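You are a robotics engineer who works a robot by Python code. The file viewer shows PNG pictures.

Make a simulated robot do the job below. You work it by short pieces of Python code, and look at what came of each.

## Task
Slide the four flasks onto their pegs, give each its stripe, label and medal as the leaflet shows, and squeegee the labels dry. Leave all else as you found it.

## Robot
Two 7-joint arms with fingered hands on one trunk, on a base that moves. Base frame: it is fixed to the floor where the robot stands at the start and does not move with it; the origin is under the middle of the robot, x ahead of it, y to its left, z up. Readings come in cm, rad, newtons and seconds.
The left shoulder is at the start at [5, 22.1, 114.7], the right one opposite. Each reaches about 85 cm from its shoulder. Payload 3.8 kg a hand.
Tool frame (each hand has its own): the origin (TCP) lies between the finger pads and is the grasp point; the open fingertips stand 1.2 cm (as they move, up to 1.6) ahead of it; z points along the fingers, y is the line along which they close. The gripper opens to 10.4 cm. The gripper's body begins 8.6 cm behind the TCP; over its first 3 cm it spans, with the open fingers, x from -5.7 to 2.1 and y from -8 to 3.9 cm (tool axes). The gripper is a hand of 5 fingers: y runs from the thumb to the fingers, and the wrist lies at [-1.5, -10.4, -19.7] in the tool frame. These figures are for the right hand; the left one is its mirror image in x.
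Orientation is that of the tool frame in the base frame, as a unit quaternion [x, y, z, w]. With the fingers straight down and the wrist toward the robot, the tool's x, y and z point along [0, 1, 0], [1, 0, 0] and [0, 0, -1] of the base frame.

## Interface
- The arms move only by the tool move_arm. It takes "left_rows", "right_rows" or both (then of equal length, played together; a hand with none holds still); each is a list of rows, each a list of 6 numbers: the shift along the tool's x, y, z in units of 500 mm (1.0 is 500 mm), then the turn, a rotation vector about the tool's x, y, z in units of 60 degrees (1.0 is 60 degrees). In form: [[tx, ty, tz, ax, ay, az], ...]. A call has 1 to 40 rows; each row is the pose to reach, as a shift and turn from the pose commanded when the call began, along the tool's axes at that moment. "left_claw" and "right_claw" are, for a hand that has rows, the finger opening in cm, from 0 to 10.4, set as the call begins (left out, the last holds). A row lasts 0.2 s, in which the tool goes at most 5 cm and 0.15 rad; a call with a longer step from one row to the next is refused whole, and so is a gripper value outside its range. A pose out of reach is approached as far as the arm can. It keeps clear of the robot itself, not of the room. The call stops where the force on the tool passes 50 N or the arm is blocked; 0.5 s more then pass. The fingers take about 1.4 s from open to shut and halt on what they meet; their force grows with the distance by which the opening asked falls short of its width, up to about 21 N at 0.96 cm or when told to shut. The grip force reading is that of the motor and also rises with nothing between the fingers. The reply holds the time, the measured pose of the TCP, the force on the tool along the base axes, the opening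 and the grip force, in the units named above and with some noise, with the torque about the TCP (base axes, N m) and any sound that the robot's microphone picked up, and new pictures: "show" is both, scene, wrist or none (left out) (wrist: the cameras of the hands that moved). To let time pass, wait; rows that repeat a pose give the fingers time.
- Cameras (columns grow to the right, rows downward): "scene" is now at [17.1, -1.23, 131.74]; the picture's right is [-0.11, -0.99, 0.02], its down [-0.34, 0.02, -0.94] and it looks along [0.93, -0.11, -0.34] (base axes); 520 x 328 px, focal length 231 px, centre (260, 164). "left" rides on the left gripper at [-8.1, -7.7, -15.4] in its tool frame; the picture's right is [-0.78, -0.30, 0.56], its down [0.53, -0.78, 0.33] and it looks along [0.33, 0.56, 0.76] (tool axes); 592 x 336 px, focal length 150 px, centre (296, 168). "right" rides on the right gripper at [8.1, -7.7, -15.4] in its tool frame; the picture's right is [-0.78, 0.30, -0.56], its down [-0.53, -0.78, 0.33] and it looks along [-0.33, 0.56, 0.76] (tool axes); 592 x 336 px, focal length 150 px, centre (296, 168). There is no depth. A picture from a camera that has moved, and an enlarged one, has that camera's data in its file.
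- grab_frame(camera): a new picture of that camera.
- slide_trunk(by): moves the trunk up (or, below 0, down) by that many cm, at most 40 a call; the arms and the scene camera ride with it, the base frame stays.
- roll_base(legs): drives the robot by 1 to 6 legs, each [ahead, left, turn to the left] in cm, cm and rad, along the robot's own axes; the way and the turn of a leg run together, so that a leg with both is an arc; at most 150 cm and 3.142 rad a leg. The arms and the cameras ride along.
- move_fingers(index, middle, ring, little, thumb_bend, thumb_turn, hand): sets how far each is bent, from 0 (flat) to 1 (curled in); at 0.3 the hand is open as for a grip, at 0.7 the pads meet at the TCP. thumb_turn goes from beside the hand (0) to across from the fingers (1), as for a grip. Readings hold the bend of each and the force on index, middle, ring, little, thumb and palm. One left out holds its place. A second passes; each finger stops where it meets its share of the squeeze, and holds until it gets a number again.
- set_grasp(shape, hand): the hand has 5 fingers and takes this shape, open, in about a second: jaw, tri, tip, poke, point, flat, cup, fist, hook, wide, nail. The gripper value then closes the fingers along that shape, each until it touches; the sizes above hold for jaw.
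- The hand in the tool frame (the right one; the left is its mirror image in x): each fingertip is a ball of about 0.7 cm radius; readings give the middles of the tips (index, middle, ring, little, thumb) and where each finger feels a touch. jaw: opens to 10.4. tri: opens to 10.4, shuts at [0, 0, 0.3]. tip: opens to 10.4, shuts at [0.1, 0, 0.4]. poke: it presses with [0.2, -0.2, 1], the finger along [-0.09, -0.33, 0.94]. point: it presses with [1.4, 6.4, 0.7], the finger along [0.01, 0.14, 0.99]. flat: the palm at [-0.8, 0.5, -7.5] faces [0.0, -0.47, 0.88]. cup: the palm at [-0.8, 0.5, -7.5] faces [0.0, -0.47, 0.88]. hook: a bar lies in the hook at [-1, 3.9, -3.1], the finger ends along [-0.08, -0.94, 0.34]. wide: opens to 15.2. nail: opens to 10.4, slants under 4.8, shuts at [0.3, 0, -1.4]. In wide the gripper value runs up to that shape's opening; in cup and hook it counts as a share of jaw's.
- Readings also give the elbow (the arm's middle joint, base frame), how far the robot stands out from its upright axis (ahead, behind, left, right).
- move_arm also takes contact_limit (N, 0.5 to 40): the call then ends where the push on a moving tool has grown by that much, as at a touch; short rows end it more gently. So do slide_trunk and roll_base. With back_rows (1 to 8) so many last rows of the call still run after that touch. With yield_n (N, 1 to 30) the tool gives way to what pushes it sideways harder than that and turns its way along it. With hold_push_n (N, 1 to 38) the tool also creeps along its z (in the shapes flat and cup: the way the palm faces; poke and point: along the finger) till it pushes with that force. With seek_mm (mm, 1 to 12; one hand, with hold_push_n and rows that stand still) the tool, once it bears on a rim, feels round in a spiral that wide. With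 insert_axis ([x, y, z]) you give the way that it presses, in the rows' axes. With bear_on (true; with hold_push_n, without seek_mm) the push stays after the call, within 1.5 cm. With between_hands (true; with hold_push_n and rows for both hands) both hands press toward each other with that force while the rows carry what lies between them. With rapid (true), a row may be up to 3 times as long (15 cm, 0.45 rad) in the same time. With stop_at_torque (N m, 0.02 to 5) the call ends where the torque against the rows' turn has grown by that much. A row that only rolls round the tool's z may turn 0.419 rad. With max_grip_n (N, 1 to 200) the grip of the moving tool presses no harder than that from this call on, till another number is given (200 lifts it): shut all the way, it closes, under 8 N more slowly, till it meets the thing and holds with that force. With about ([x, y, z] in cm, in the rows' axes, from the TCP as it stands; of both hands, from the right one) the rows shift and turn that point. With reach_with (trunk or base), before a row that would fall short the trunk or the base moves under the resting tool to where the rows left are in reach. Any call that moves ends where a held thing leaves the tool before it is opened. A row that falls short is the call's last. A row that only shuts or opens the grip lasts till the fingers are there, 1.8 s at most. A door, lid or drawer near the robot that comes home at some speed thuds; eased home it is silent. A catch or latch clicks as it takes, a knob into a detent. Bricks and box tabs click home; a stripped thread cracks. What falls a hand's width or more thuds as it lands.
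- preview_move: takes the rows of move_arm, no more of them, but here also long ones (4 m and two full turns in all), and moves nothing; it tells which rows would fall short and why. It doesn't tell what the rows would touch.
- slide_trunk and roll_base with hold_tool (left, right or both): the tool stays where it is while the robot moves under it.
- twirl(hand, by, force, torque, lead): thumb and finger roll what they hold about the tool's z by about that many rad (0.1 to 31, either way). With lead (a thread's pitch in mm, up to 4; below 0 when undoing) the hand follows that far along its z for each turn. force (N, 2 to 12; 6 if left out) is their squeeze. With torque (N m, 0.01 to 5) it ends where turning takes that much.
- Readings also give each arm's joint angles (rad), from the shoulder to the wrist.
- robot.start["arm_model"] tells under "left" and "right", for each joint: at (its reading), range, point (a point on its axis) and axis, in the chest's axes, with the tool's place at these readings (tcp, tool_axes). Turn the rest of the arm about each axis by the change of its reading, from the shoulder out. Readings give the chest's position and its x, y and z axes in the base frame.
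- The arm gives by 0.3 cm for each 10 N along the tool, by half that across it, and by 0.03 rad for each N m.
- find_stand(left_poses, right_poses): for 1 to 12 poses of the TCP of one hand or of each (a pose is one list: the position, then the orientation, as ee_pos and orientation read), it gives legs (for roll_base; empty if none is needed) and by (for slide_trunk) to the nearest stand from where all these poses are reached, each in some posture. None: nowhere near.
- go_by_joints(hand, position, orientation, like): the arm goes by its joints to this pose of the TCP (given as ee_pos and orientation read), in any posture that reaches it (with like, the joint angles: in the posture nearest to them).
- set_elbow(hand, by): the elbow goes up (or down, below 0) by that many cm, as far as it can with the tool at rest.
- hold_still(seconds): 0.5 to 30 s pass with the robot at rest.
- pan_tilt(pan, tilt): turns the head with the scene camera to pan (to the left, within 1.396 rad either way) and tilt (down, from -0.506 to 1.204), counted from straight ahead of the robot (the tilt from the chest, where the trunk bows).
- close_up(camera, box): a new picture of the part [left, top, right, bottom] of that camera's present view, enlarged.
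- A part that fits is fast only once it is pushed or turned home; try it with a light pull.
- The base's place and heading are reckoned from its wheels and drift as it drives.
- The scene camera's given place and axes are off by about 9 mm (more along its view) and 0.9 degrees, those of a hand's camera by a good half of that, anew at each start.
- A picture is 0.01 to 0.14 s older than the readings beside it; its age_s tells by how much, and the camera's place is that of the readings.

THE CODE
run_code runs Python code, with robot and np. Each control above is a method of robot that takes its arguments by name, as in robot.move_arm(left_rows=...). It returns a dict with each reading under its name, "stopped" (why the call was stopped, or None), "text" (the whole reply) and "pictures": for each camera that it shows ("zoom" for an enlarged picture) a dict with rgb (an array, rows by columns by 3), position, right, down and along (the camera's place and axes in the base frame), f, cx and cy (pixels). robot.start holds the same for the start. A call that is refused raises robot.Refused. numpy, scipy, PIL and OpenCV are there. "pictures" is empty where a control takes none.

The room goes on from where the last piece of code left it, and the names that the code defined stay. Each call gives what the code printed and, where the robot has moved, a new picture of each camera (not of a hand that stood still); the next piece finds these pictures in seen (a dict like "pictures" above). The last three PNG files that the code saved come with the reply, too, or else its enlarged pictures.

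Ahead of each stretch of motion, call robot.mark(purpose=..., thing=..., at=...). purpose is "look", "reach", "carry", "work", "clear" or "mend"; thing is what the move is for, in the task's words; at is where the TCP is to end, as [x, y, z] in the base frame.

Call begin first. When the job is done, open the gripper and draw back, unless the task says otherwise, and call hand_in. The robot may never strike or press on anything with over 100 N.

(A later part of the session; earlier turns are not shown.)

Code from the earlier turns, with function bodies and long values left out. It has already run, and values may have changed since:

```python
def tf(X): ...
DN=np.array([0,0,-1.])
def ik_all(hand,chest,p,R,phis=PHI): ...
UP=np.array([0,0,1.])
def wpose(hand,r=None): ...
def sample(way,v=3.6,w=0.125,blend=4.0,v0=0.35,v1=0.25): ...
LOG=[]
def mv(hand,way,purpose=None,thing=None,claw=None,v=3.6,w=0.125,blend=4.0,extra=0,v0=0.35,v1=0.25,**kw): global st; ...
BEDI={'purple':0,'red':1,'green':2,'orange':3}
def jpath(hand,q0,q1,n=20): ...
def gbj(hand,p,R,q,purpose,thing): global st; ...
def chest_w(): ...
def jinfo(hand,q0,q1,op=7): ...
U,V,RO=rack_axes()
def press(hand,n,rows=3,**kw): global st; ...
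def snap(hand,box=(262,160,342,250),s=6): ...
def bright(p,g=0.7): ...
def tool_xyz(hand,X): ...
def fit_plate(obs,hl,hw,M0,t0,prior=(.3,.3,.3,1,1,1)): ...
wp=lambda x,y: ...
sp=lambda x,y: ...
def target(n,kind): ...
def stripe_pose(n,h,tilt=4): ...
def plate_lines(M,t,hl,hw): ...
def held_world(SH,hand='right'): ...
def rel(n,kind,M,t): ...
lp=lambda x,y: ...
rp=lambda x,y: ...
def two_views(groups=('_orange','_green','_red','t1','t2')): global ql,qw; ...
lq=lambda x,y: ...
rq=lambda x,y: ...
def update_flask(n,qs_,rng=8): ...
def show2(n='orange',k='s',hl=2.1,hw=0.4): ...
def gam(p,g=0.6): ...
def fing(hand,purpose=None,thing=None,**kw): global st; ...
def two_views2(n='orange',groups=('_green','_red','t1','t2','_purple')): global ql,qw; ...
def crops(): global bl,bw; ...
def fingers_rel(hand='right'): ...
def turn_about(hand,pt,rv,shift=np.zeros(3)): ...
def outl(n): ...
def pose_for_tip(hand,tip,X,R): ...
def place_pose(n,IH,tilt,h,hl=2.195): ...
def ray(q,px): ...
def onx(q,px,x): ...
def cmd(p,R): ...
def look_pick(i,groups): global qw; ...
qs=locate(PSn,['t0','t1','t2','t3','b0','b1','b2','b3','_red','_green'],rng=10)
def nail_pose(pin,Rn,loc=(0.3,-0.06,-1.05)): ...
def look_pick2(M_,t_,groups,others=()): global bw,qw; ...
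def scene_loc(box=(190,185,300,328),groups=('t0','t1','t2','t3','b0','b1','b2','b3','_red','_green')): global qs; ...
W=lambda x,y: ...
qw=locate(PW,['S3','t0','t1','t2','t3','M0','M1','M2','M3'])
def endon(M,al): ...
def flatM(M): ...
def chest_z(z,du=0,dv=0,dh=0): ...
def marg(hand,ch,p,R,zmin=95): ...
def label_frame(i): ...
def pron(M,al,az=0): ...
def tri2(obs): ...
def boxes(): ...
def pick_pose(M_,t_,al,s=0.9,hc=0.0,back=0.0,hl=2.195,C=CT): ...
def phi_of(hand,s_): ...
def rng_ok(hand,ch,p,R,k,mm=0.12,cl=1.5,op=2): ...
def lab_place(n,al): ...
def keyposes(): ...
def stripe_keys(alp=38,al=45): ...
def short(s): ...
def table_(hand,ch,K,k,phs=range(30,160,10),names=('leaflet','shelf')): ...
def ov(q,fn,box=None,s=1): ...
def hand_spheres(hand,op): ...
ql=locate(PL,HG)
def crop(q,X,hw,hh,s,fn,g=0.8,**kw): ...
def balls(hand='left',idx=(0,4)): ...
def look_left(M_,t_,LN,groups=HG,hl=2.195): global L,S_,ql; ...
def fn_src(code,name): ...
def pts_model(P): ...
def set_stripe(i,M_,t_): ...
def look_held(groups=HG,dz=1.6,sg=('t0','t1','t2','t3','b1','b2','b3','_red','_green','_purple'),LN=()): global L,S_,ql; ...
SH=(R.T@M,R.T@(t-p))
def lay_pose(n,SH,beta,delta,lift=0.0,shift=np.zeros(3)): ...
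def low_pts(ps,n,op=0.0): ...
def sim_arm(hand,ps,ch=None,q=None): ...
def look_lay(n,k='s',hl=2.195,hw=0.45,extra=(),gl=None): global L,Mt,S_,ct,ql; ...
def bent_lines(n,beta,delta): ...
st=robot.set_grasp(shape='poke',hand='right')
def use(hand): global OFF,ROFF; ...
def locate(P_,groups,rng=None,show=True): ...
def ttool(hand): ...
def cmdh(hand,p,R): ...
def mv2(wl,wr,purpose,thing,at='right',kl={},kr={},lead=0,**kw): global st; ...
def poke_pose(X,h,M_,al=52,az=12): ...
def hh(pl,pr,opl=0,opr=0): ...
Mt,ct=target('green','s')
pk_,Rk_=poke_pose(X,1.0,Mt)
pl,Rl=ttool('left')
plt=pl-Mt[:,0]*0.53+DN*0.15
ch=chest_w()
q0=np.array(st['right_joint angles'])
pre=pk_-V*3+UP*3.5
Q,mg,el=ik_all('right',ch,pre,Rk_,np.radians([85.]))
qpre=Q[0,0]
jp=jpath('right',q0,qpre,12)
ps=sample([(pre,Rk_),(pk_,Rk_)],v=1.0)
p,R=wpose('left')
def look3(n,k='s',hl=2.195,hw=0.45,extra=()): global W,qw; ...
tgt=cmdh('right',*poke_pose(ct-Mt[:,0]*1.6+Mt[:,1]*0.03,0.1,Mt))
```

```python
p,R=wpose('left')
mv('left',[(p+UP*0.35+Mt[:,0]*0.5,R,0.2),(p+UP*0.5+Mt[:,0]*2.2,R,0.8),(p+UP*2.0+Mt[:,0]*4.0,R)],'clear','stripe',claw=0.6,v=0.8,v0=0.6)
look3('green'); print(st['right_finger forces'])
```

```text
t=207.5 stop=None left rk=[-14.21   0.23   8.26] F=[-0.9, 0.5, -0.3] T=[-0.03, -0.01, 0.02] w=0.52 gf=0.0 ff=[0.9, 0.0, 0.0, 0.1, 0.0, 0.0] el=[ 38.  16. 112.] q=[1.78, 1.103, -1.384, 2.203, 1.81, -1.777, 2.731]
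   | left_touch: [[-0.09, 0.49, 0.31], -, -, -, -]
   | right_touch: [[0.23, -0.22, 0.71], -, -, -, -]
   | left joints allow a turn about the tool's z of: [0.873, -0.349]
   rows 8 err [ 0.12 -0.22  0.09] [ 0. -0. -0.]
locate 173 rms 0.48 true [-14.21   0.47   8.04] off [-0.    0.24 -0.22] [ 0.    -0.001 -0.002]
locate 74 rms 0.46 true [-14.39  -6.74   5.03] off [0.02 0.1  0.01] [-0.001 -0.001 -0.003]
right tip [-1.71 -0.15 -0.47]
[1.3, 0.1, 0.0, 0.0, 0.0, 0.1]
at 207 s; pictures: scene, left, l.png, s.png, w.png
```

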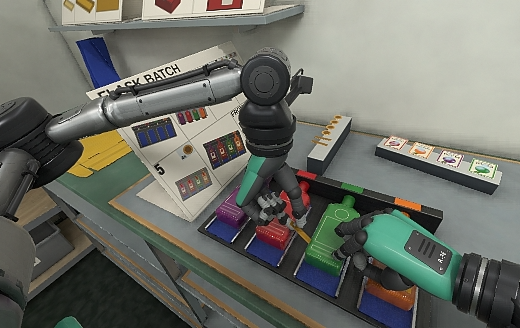

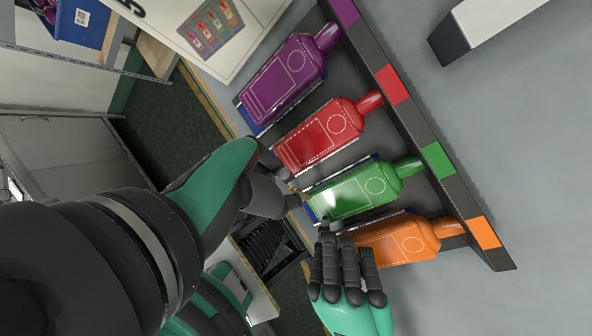

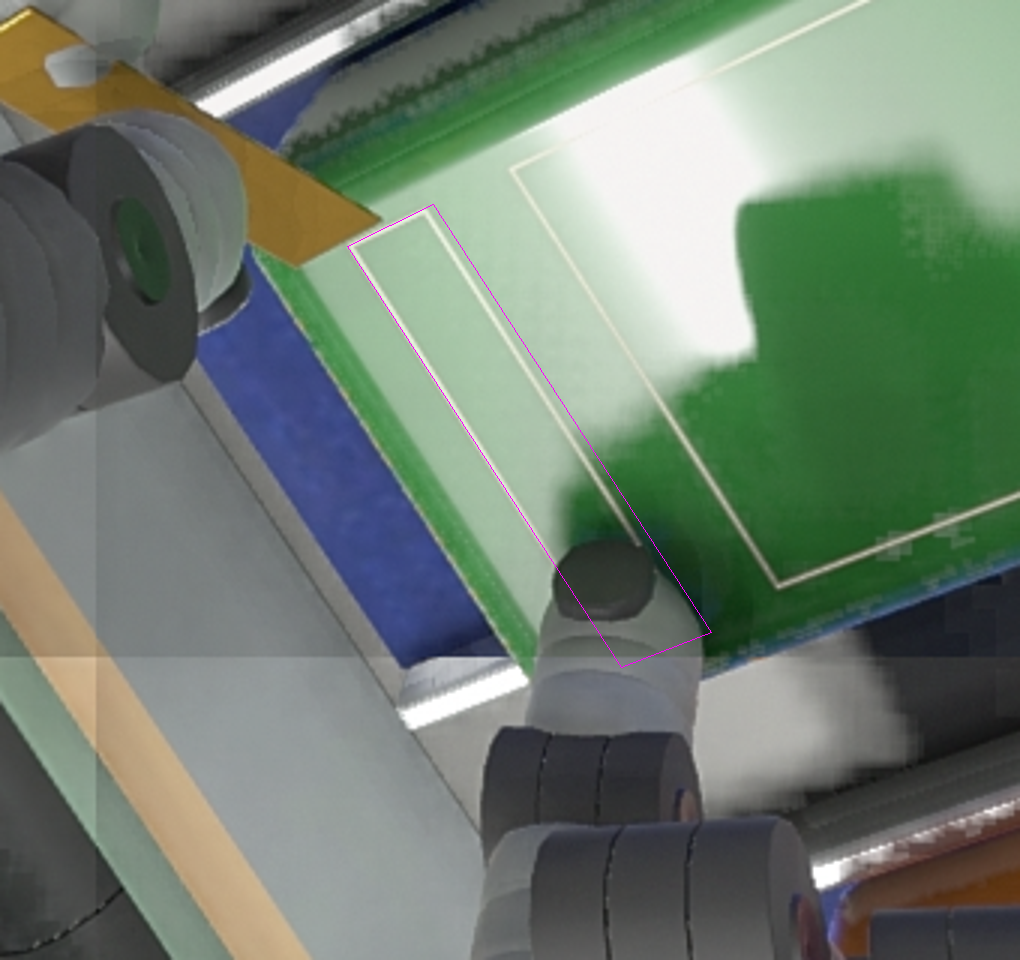

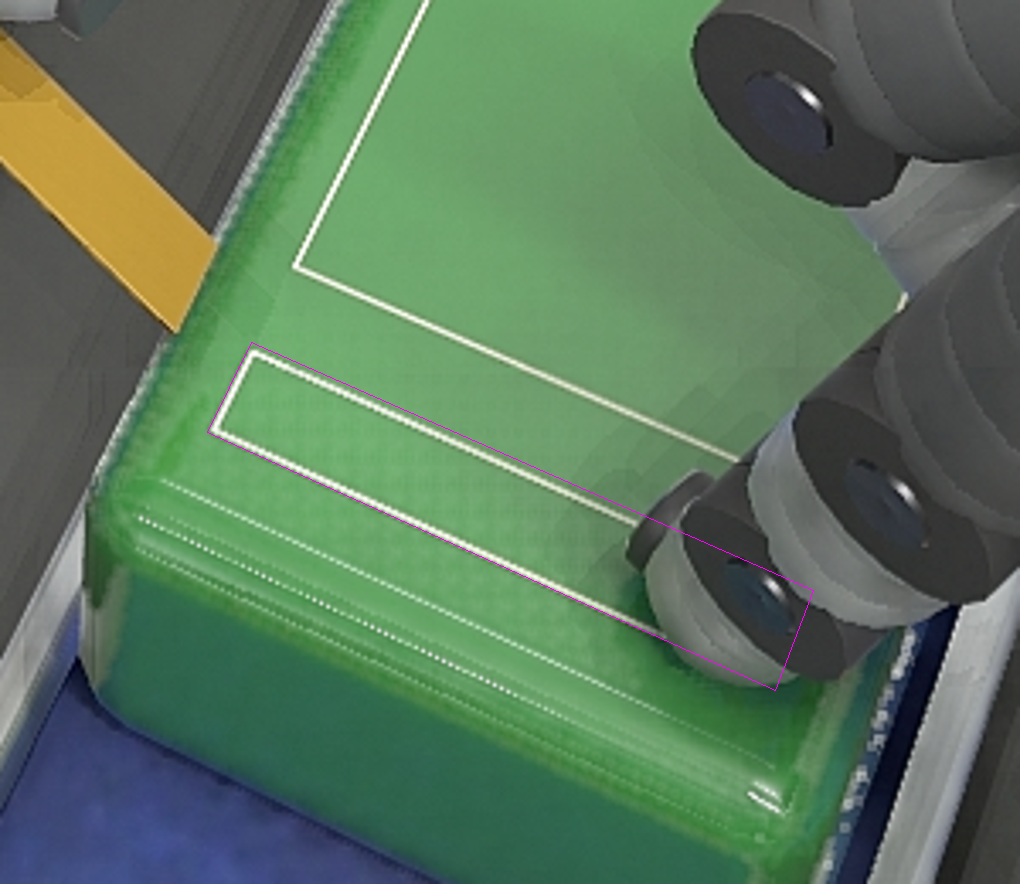

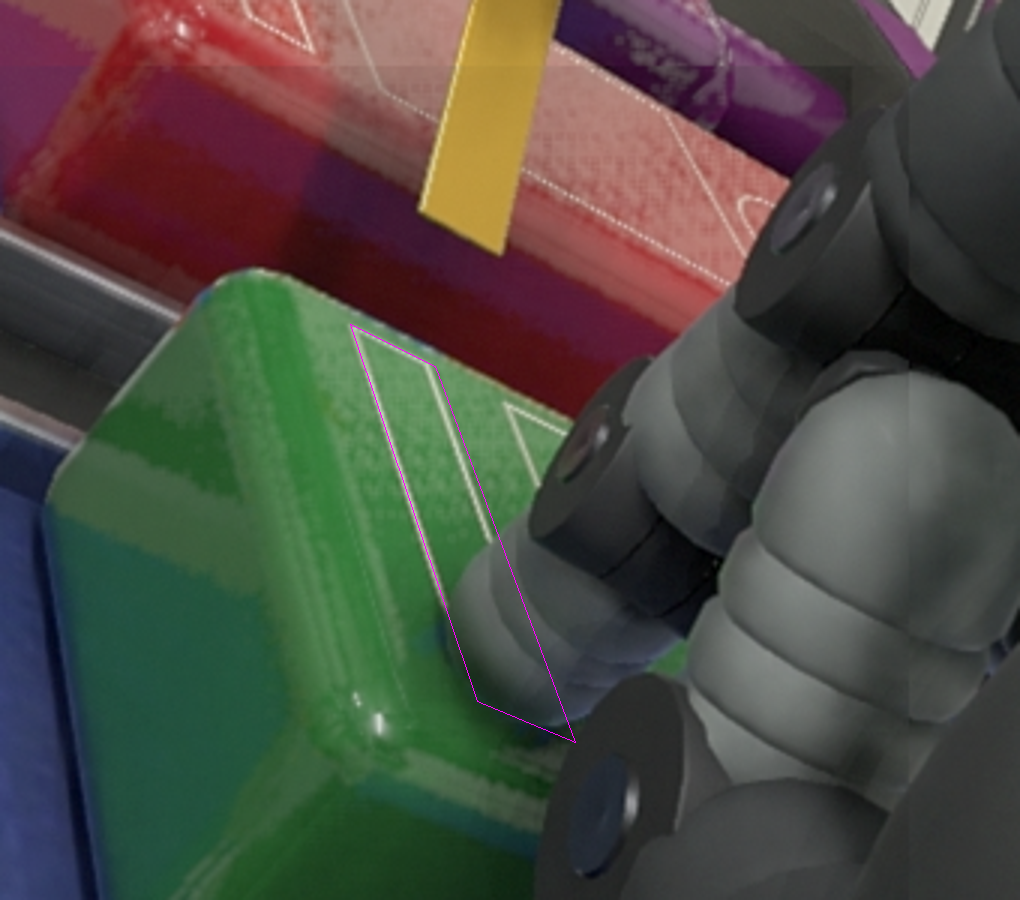

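```python
update_flask('green',[ql,qs,qw]); Mt,ct=target('green','s')
p,R=ttool('left'); X=p+R@[0,0.3,1.6]
L=crop(ql,X,130,120,4,'l.png'); S_=crop(qs,X,130,120,4,'s.png'); W=crop(qw,X,110,110,4.5,'w.png')
```

```text
green 77 rms 0.36 [-9.92  -4.773 -0.005] -> [-9.962 -4.728 -0.01 ]
at 207 s; pictures: l.png, s.png, w.png
```

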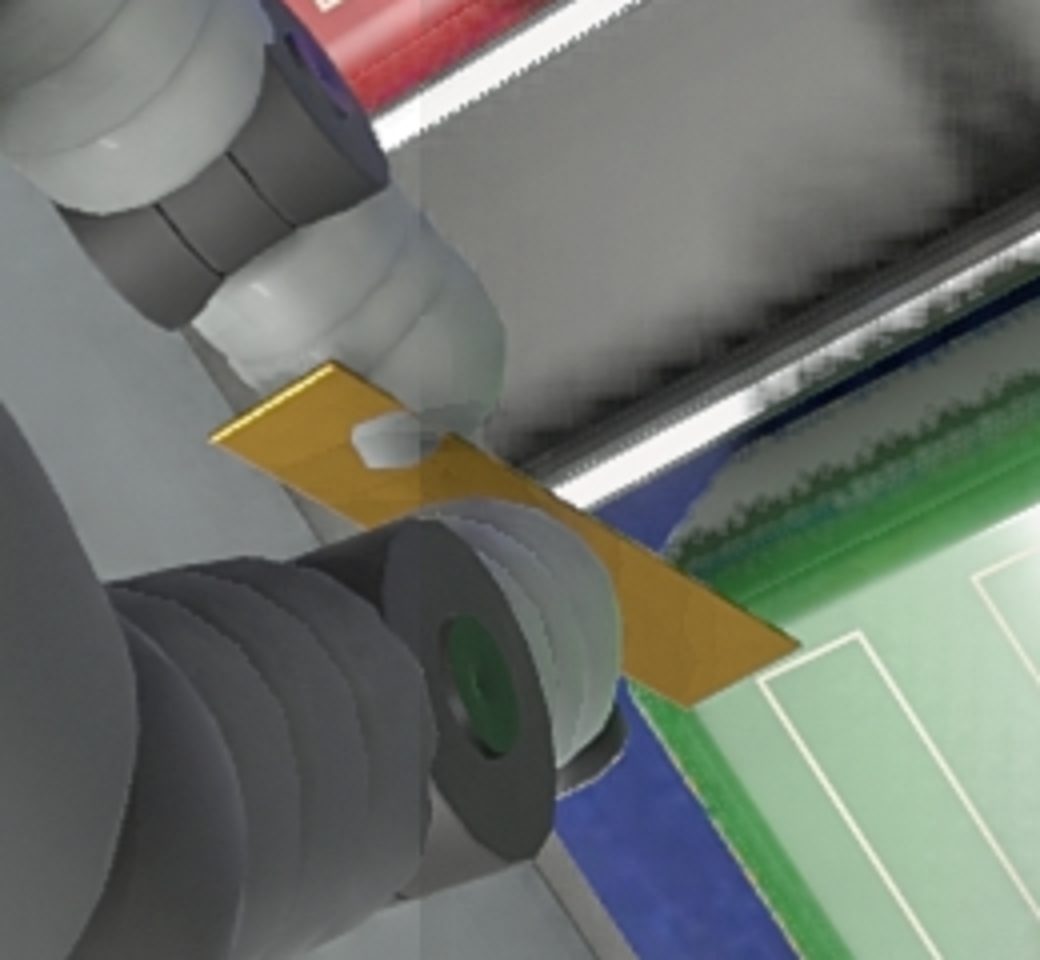

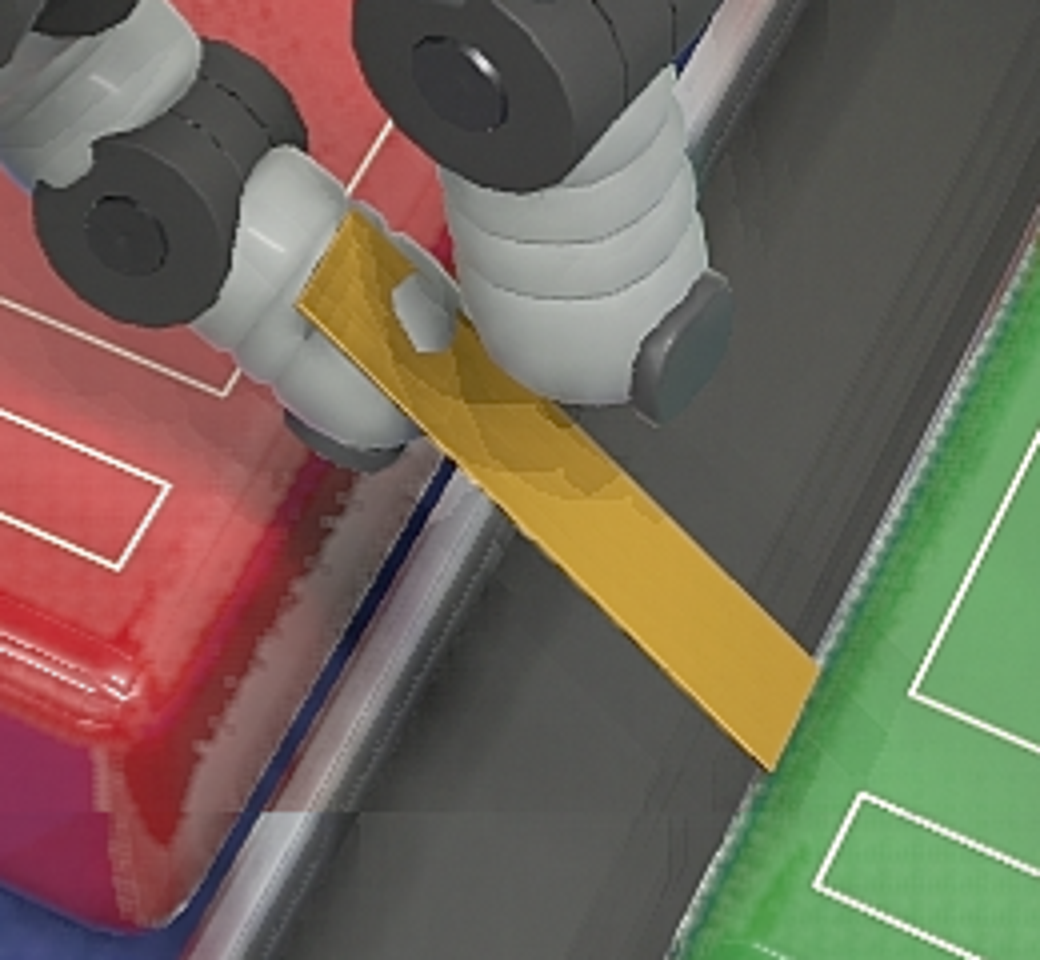

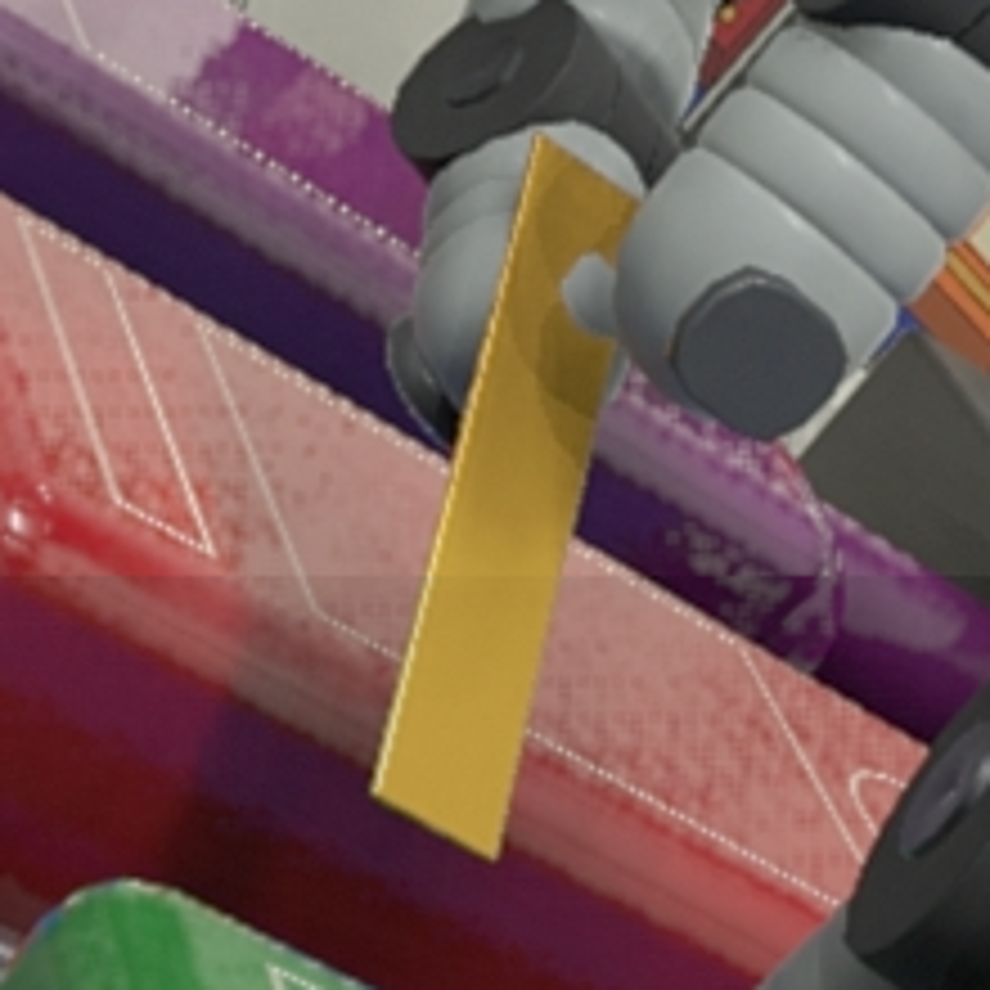

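```python
obs=[(qs,'FL',S_(299,303)),(qs,'BL',S_(352,211)),(qs,'FR',S_(772,770)),(qs,'BR',S_(820,663)),(ql,'BL',L(332,363)),(ql,'FL',L(210,440)),(ql,'BR',L(802,645)),(ql,'FR',L(688,708)),
     (qw,'FL',W(538,133)),(qw,'FR',W(372,792)),(qw,'BR',W(498,858))]
p,R=ttool('left'); M0,t0=held_world(SH,'left')
M,t=fit_plate(obs,2.195,0.45,M0,t0,prior=(.5,.5,.5,1,1,1)); rel('green','s',M,t)
SH=(R.T@M,R.T@(t-p)); print(SH[1].round(2),'index on sheet',(M.T@(p+R@np.array(st['left_fingertips'][0])-t)).round(2),st['left_fingertips'])
for s_ in LOG[-14:]: print(round(s_['clock'],1),s_['left_grip_width'],s_['left_finger forces'],s_['left_wrist_force'],s_['right_finger forces'],[l for l in s_['text'].split('\n') if 'sound' in l or 'hear' in l])
```

```text
plate rms 0.705 sd [0.6 0.1 0.1] [0.   0.   0.01]
vs target (left,far,down): [ 4.13  0.03 -2.46] rot deg [ 2.  40.5 -1.6]
[ 0.14 -0.06  1.61] index on sheet [1.42 0.23 0.81] [[-0.07, 1.02, 0.38], [0.91, -0.31, -5.68], [2.46, -0.52, -6.45], [3.66, -0.7, -6.95], [-0.13, -0.85, 0.41]]
184.1 1.56 [0.1, 0.1, 0.0, 0.1, 0.0, 0.0] [0.2, -0.3, -1.0] [0.1, 0.1, 0.0, 0.0, 0.0, 0.0] []
185.7 1.56 [0.0, 0.0, 0.0, 0.0, 0.1, 0.0] [-0.5, 0.1, 0.7] [0.0, 0.0, 0.0, 0.0, 0.0, 0.1] []
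187.0 0.0 [3.2, 0.0, 0.0, 0.0, 3.3, 0.1] [-0.2, 0.5, 0.1] [0.1, 0.0, 0.0, 0.1, 0.1, 0.0] []
188.7 0.0 [4.2, 0.0, 0.0, 0.1, 4.5, 0.0] [0.4, 0.2, 0.2] [0.0, 0.0, 0.1, 0.1, 0.0, 0.0] []
191.4 0.0 [4.5, 0.0, 0.0, 0.0, 4.4, 0.0] [0.4, -0.9, 0.1] [0.1, 0.0, 0.0, 0.1, 0.0, 0.0] []
193.0 0.0 [4.4, 0.0, 0.0, 0.0, 4.3, 0.0] [-0.3, 0.1, 0.1] [0.0, 0.1, 0.1, 0.1, 0.0, 0.1] []
194.3 0.0 [4.5, 0.1, 0.1, 0.0, 4.4, 0.0] [0.1, 0.0, 0.5] [0.1, 0.0, 0.1, 0.0, 0.1, 0.1] []
194.9 0.0 [4.5, 0.0, 0.0, 0.0, 4.4, 0.1] [-0.2, 0.9, 0.4] [0.0, 0.0, 0.0, 0.0, 0.1, 0.0] []
196.2 1.57 [3.2, 0.0, 0.0, 0.1, 0.1, 0.0] [-1.2, -0.9, 3.1] [0.0, 0.0, 0.0, 0.1, 0.0, 0.0] []
198.3 0.13 [2.2, 0.0, 0.0, 0.1, 3.1, 0.1] [0.7, -0.4, 0.6] [0.1, 0.0, 0.1, 0.0, 0.0, 0.0] []
203.7 0.03 [3.3, 0.0, 0.0, 0.1, 3.8, 0.0] [0.0, 0.9, 0.2] [0.0, 0.0, 0.0, 0.0, 0.0, 0.0] []
204.7 0.03 [3.4, 0.0, 0.0, 0.0, 3.9, 0.1] [-0.6, -0.6, 0.1] [0.0, 0.1, 0.0, 0.0, 0.0, 0.0] []
205.4 0.03 [3.1, 0.1, 0.0, 0.0, 3.8, 0.1] [0.6, -0.1, 0.0] [2.0, 0.0, 0.1, 0.0, 0.0, 0.0] []
207.5 0.52 [0.9, 0.0, 0.0, 0.1, 0.0, 0.0] [-0.9, 0.5, -0.3] [1.3, 0.1, 0.0, 0.0, 0.0, 0.1] []
at 207 s; pictures: none, as the robot has not moved
```

```python
BE=40.5; sh=-Mt[:,0]*0.15
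for dl in (8,9,10): 
    p_,R_=lay_pose('green',SH,BE,dl,shift=sh); print(dl,((p_+R_@np.array([-0.07,0.9,0.38])-ct)@Mt).round(2))
wl=[(*cmdh('left',*lay_pose('green',SH,BE,0,lift=0.4,shift=sh+Mt[:,0]*0.6)),0.6)]+[(*cmdh('left',*lay_pose('green',SH,BE,d,shift=sh)),0.15) for d in (1,4,8.3)]
wr=[cmdh('right',*poke_pose(ct-Mt[:,0]*1.9+Mt[:,1]*0.03,1.3,Mt))]
mv2(wl,wr,'mend','stripe',at='left',kl=dict(v=0.8),kr=dict(v=0.6,v0=0.6))
look3('green',extra=lambda:bent_lines('green',BE,8.3)); p,R=ttool('left'); print(((p-lay_pose('green',SH,BE,8.3,shift=sh)[0])@Mt).round(2))
```

```text
8 [ 1.34  0.24 -0.97]
9 [ 1.38  0.24 -0.85]
10 [ 1.41  0.24 -0.72]
t=210.0 stop=None left rk=[-14.38  -3.82   6.3 ] F=[-0.3, 0.3, 0.3] T=[-0.01, 0.02, -0.01] w=0.8 gf=0.0 ff=[0.9, 0.0, 0.0, 0.0, 0.0, 0.0] el=[ 41.  14. 112.] q=[1.747, 0.972, -1.407, 2.204, 1.749, -1.733, 2.824]
   | left_touch: [[-0.11, 0.39, 0.07], -, -, -, -]
   | left joints allow a turn about the tool's z of: [0.698, -1.047]
   | right joints allow a turn about the tool's z of: [0.0, 0.0]
t=210.0 stop=None right rk=[-14.49  -7.03   6.52] F=[-0.1, 0.1, -0.4] T=[-0.03, 0.0, -0.01] w=0.01 gf=0.0 ff=[0.0, 0.0, 0.0, 0.1, 0.0, 0.1] el=[ 41. -74. 103.] q=[1.3, 0.902, -1.382, 2.276, 1.323, -0.312, -0.07]
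   | left_touch: [[-0.11, 0.39, 0.07], -, -, -, -]
   | left joints allow a turn about the tool's z of: [0.698, -1.047]
   | right joints allow a turn about the tool's z of: [0.0, 0.0]
locate 152 rms 0.44 true [-14.28  -3.78   6.16] off [ 0.09  0.04 -0.14] [ 0.     0.001 -0.004]
locate 65 rms 0.37 true [-14.48  -6.95   6.5 ] off [ 0.02  0.08 -0.02] [-0.003 -0.002 -0.001]
right tip [-2.   -0.02 -1.95]
[ 0.04 -0.01 -0.03]
at 210 s; pictures: scene, right, left, l.png, s.png, w.png
```

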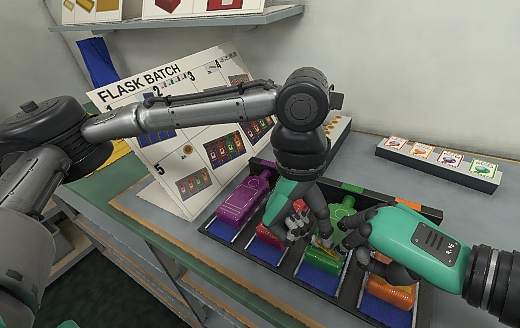

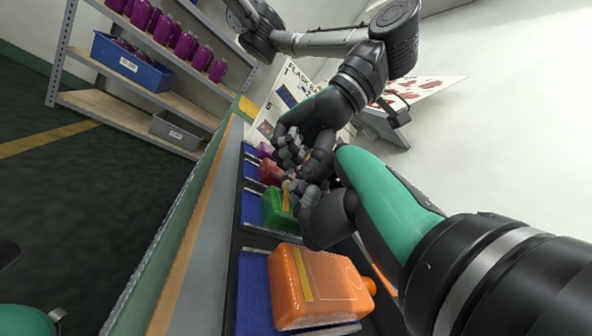

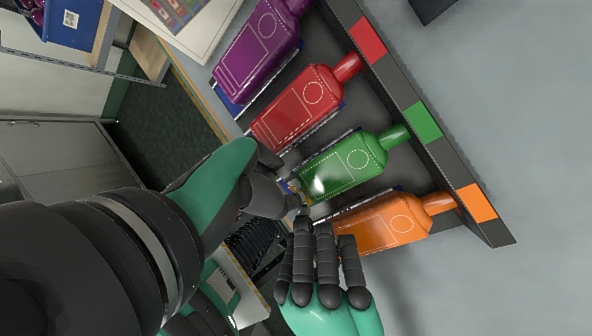

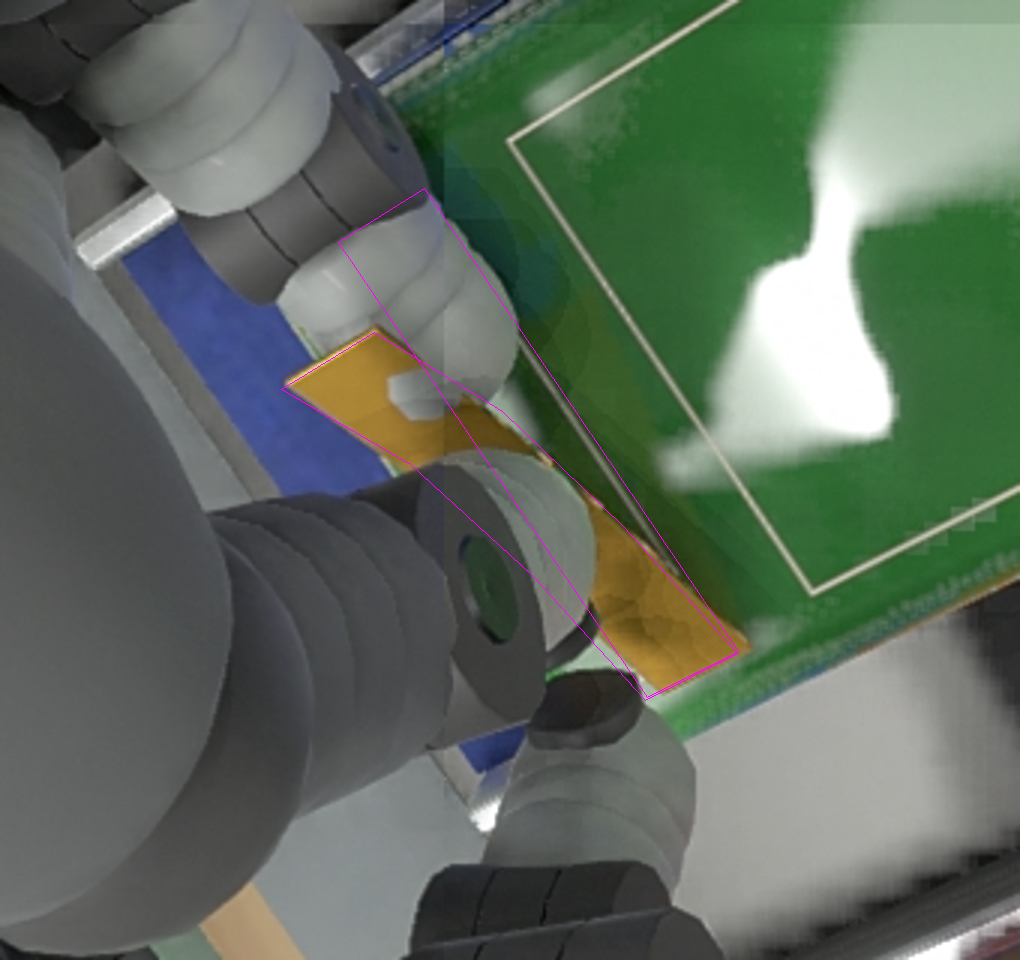

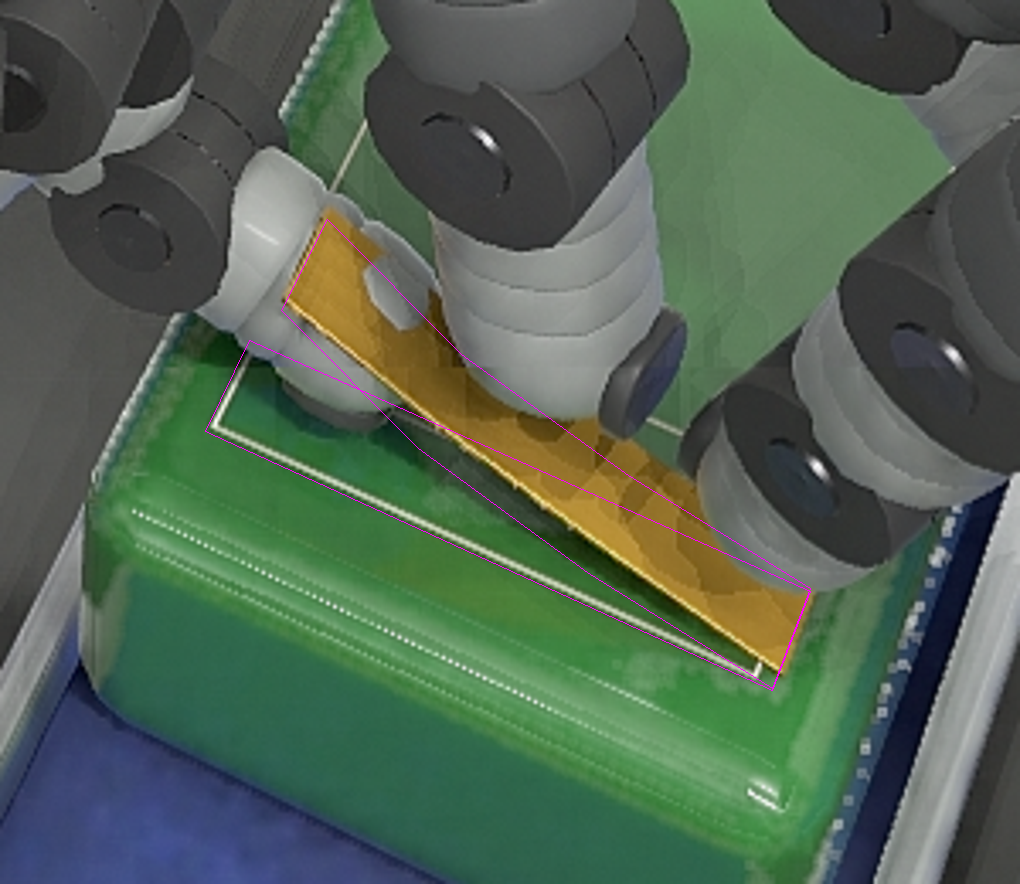

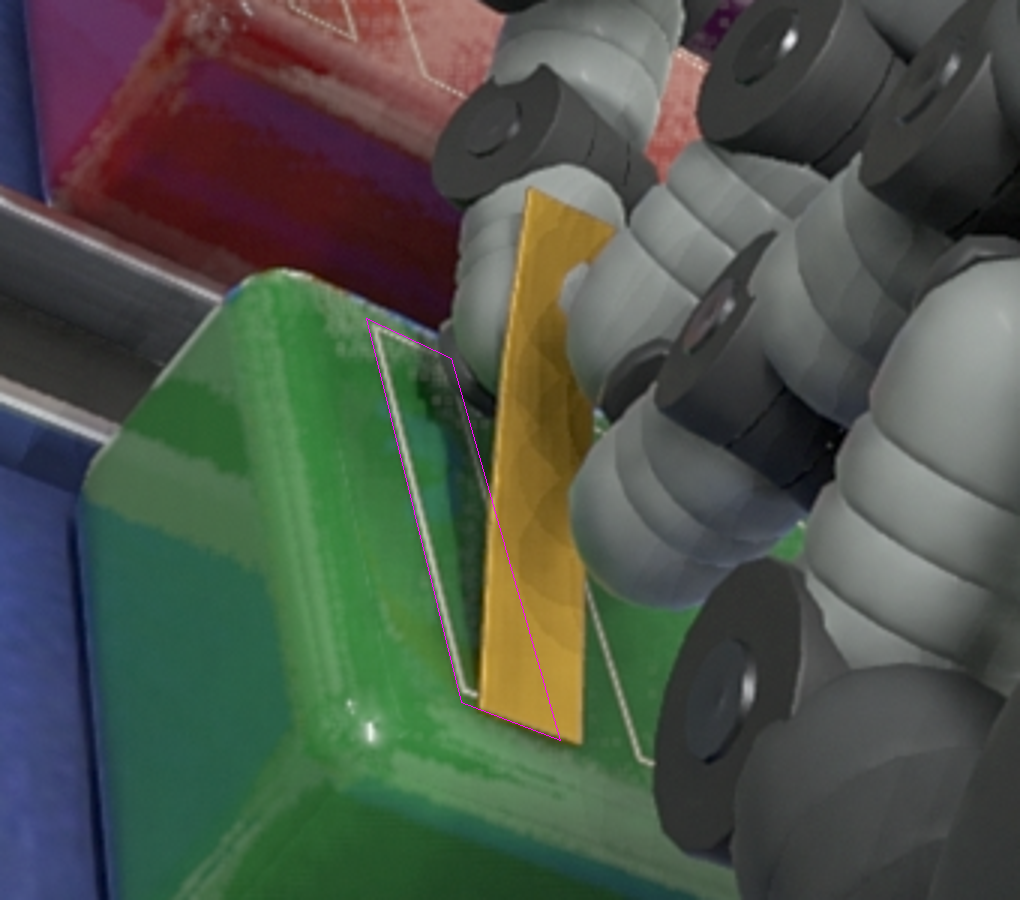

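```python
p,R=wpose('left')
mv('left',[(p+Mt[:,0]*0.10+DN*0.18-Mt[:,1]*0.12,R)],'mend','stripe',v=0.12,claw=0,extra=2)
look3('green')
```

```text
t=211.8 stop=None left rk=[-14.51  -3.85   5.93] F=[-1.0, 0.1, 0.9] T=[0.01, -0.01, 0.03] w=0.13 gf=4.9 ff=[2.6, 0.1, 0.1, 0.0, 3.6, 0.0] el=[ 41.  14. 112.] q=[1.742, 0.977, -1.408, 2.21, 1.744, -1.728, 2.822]
   | left_mean force: [0.29, -0.19, 0.18]
   | left_touch: [[-0.09, 0.28, 0.29], -, -, -, [-0.15, 0.21, 0.23]]
   | right_mean force: [0.15, 0.12, 0.05]
   | left joints allow a turn about the tool's z of: [0.698, -1.047]
   rows 6 err [-0.02 -0.13 -0.19] [0. 0. 0.]
locate 150 rms 0.42 true [-14.36  -3.7    5.95] off [0.15 0.15 0.02] [ 0.     0.001 -0.004]
locate 60 rms 0.43 true [-14.47  -6.96   6.5 ] off [ 0.02  0.07 -0.01] [-0.003 -0.002 -0.001]
right tip [-2.01 -0.01 -1.96]
at 212 s; pictures: scene, left, l.png, s.png, w.png
```

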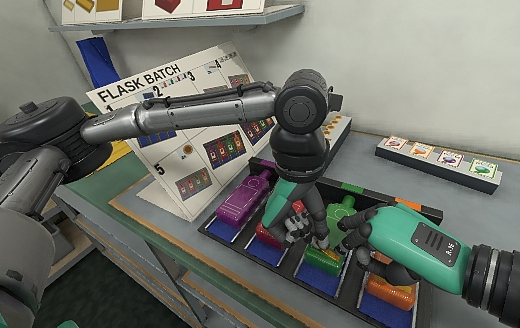

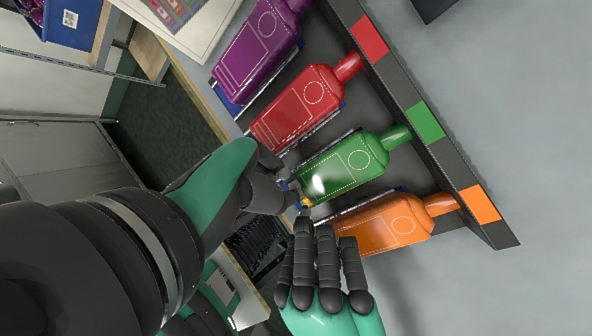

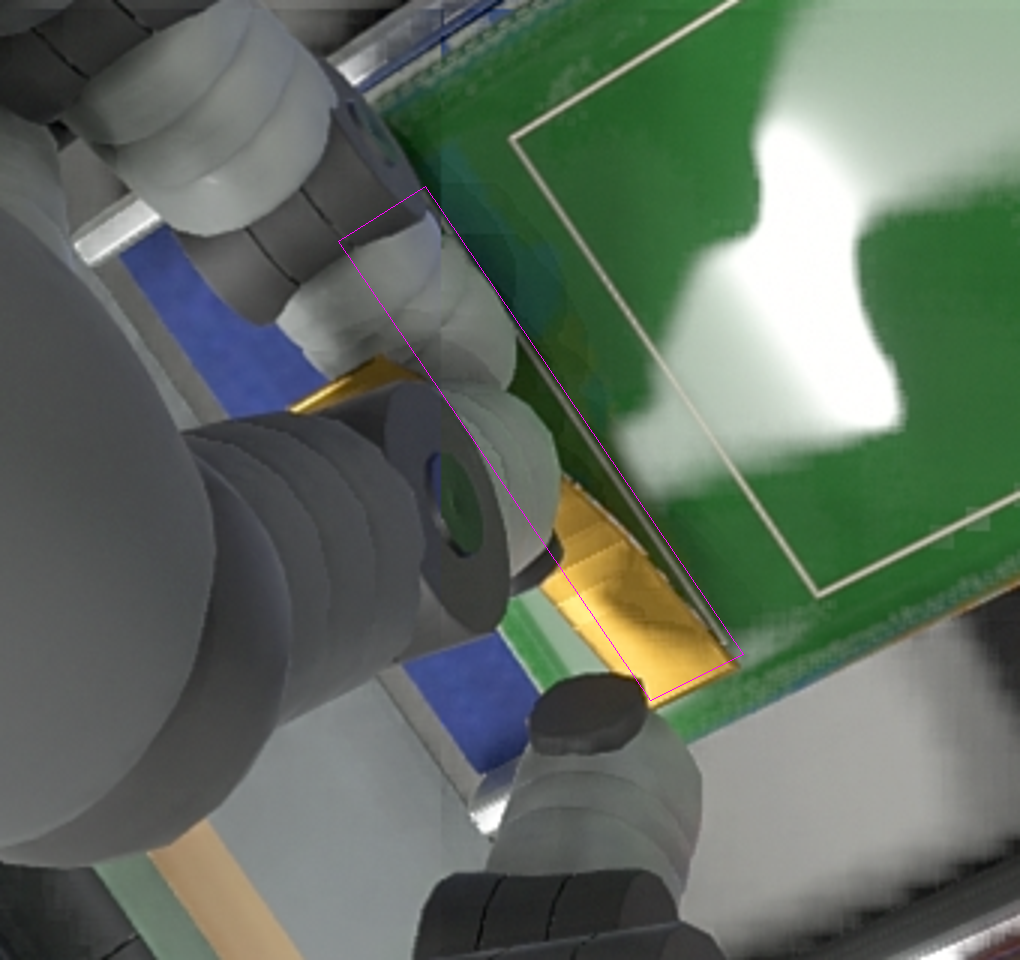

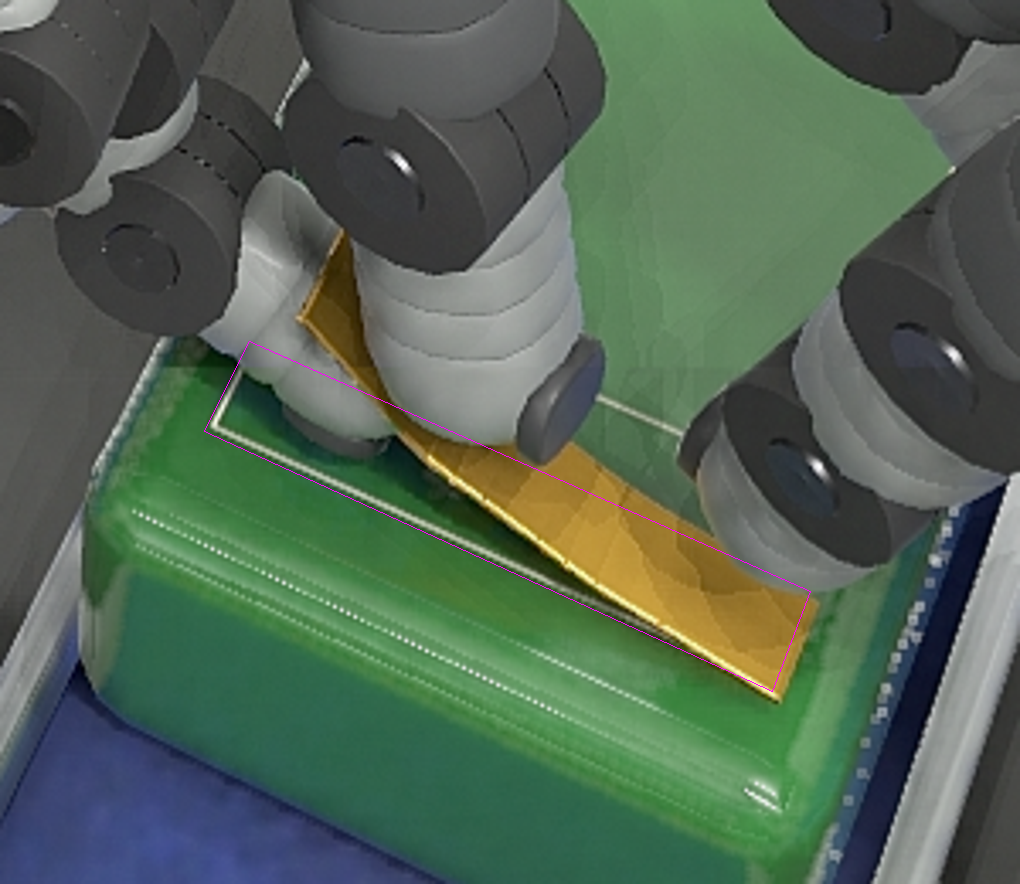

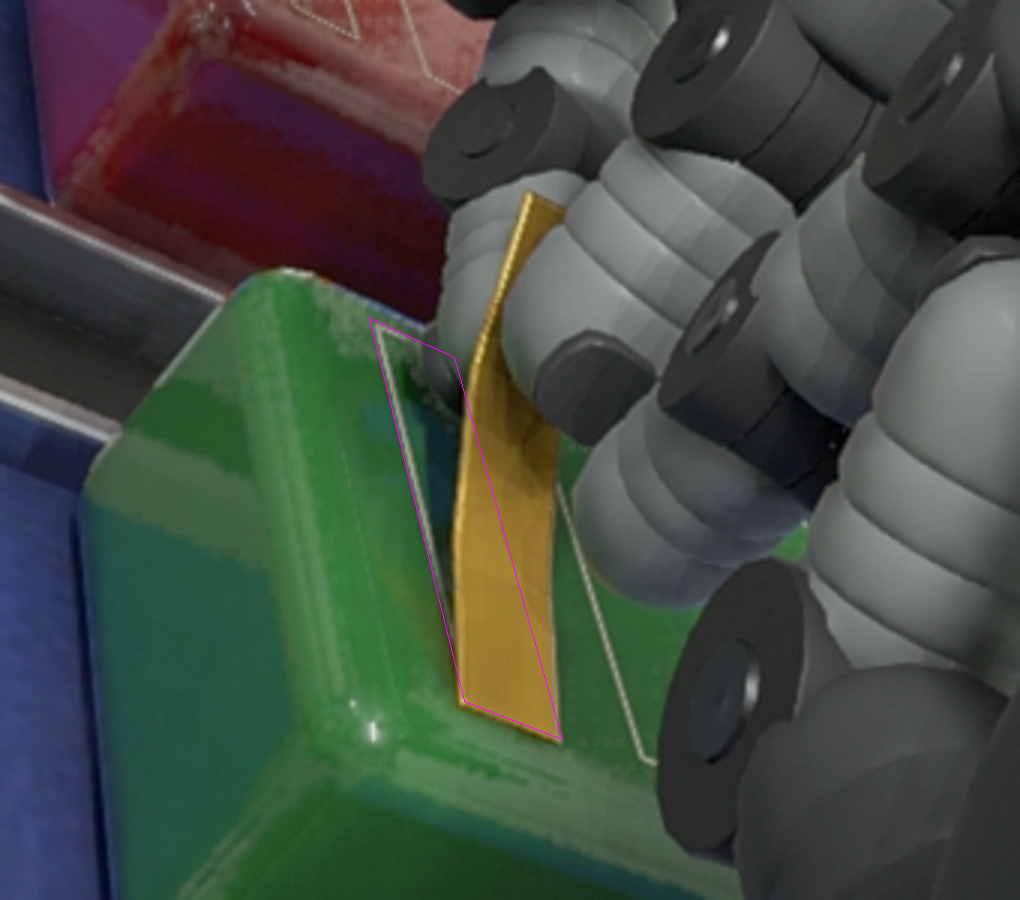

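```python
import inspect, linecache
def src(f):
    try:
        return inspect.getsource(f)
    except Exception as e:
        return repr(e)
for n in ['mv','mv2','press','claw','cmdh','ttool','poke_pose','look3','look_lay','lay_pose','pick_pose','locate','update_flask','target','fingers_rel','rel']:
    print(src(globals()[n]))
```

```text
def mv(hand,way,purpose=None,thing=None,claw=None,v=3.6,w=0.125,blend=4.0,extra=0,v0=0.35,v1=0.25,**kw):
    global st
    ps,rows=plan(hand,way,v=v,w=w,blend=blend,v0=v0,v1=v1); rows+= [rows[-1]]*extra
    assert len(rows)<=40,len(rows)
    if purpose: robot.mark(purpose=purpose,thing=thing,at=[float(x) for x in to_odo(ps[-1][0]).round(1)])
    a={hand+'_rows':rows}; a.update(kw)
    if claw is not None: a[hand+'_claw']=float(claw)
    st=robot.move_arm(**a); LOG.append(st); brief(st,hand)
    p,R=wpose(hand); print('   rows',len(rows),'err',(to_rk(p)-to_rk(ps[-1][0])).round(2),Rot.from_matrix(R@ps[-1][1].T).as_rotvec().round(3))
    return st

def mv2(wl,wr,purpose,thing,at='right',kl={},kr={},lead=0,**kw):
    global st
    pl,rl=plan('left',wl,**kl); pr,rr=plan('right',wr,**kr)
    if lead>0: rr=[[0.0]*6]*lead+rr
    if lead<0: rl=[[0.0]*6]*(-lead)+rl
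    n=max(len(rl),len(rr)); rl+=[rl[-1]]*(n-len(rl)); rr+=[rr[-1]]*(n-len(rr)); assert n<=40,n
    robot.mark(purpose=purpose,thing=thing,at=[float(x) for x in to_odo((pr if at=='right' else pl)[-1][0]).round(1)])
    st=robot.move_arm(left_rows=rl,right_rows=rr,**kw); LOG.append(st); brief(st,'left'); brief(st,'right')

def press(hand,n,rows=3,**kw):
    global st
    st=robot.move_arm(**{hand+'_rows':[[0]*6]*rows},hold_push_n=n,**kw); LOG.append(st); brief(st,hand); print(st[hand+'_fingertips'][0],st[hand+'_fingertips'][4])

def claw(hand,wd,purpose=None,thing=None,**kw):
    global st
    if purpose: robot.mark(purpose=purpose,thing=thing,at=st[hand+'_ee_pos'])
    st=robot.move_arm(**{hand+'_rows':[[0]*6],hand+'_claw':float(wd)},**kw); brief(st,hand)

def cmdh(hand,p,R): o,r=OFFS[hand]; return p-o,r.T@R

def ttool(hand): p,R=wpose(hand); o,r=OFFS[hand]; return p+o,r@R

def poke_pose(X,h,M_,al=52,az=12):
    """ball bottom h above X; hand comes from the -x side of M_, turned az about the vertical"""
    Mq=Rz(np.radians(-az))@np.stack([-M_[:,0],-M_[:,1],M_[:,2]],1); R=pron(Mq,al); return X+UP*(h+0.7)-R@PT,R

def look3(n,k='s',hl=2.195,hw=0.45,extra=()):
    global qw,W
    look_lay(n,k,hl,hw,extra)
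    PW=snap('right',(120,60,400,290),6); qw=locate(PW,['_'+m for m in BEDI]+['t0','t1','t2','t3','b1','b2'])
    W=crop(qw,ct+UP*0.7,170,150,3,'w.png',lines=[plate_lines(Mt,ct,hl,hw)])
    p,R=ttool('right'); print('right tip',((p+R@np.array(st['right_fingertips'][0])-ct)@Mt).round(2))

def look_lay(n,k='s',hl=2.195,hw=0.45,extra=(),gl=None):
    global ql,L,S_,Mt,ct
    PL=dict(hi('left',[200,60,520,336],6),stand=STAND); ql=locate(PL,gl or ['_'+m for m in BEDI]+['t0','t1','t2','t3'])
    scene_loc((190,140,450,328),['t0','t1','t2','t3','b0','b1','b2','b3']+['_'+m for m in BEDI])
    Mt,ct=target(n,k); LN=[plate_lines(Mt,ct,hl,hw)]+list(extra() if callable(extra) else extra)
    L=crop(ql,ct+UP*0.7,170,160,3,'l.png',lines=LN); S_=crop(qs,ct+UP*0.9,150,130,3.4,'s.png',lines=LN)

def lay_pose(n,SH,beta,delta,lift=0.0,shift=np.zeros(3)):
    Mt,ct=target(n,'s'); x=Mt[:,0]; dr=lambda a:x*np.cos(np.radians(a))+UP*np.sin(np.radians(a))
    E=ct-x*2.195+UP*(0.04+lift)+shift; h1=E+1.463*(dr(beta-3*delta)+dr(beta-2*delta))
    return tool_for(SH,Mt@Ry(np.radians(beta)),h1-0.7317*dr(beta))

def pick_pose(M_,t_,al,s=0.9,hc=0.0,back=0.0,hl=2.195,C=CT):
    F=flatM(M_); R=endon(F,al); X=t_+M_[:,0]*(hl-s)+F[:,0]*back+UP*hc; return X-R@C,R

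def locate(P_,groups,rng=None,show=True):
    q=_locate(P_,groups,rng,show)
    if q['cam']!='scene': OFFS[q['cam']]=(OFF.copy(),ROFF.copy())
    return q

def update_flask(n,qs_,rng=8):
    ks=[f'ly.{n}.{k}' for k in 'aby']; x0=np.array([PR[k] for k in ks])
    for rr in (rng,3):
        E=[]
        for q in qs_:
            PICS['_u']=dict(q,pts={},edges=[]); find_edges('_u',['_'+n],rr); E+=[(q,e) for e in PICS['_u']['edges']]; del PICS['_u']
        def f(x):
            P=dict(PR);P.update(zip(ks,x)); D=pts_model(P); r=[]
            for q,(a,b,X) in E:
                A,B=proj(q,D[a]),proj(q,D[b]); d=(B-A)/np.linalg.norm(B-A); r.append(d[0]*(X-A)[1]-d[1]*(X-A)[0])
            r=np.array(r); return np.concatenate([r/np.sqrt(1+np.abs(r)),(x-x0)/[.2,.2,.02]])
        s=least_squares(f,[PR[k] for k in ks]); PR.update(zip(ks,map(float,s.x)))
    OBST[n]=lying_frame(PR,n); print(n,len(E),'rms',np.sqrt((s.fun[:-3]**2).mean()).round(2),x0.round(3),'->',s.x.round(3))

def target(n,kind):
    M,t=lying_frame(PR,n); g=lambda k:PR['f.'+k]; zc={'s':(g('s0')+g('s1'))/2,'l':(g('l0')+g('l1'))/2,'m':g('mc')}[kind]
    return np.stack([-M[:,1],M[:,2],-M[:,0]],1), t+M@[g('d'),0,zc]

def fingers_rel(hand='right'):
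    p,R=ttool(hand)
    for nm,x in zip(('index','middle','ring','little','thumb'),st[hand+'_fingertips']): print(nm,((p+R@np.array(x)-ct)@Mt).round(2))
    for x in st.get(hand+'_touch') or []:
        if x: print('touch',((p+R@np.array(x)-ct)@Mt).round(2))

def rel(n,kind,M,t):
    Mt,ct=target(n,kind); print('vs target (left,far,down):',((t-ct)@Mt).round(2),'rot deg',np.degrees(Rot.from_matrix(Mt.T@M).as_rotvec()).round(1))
at 212 s; pictures: none, as the robot has not moved
```

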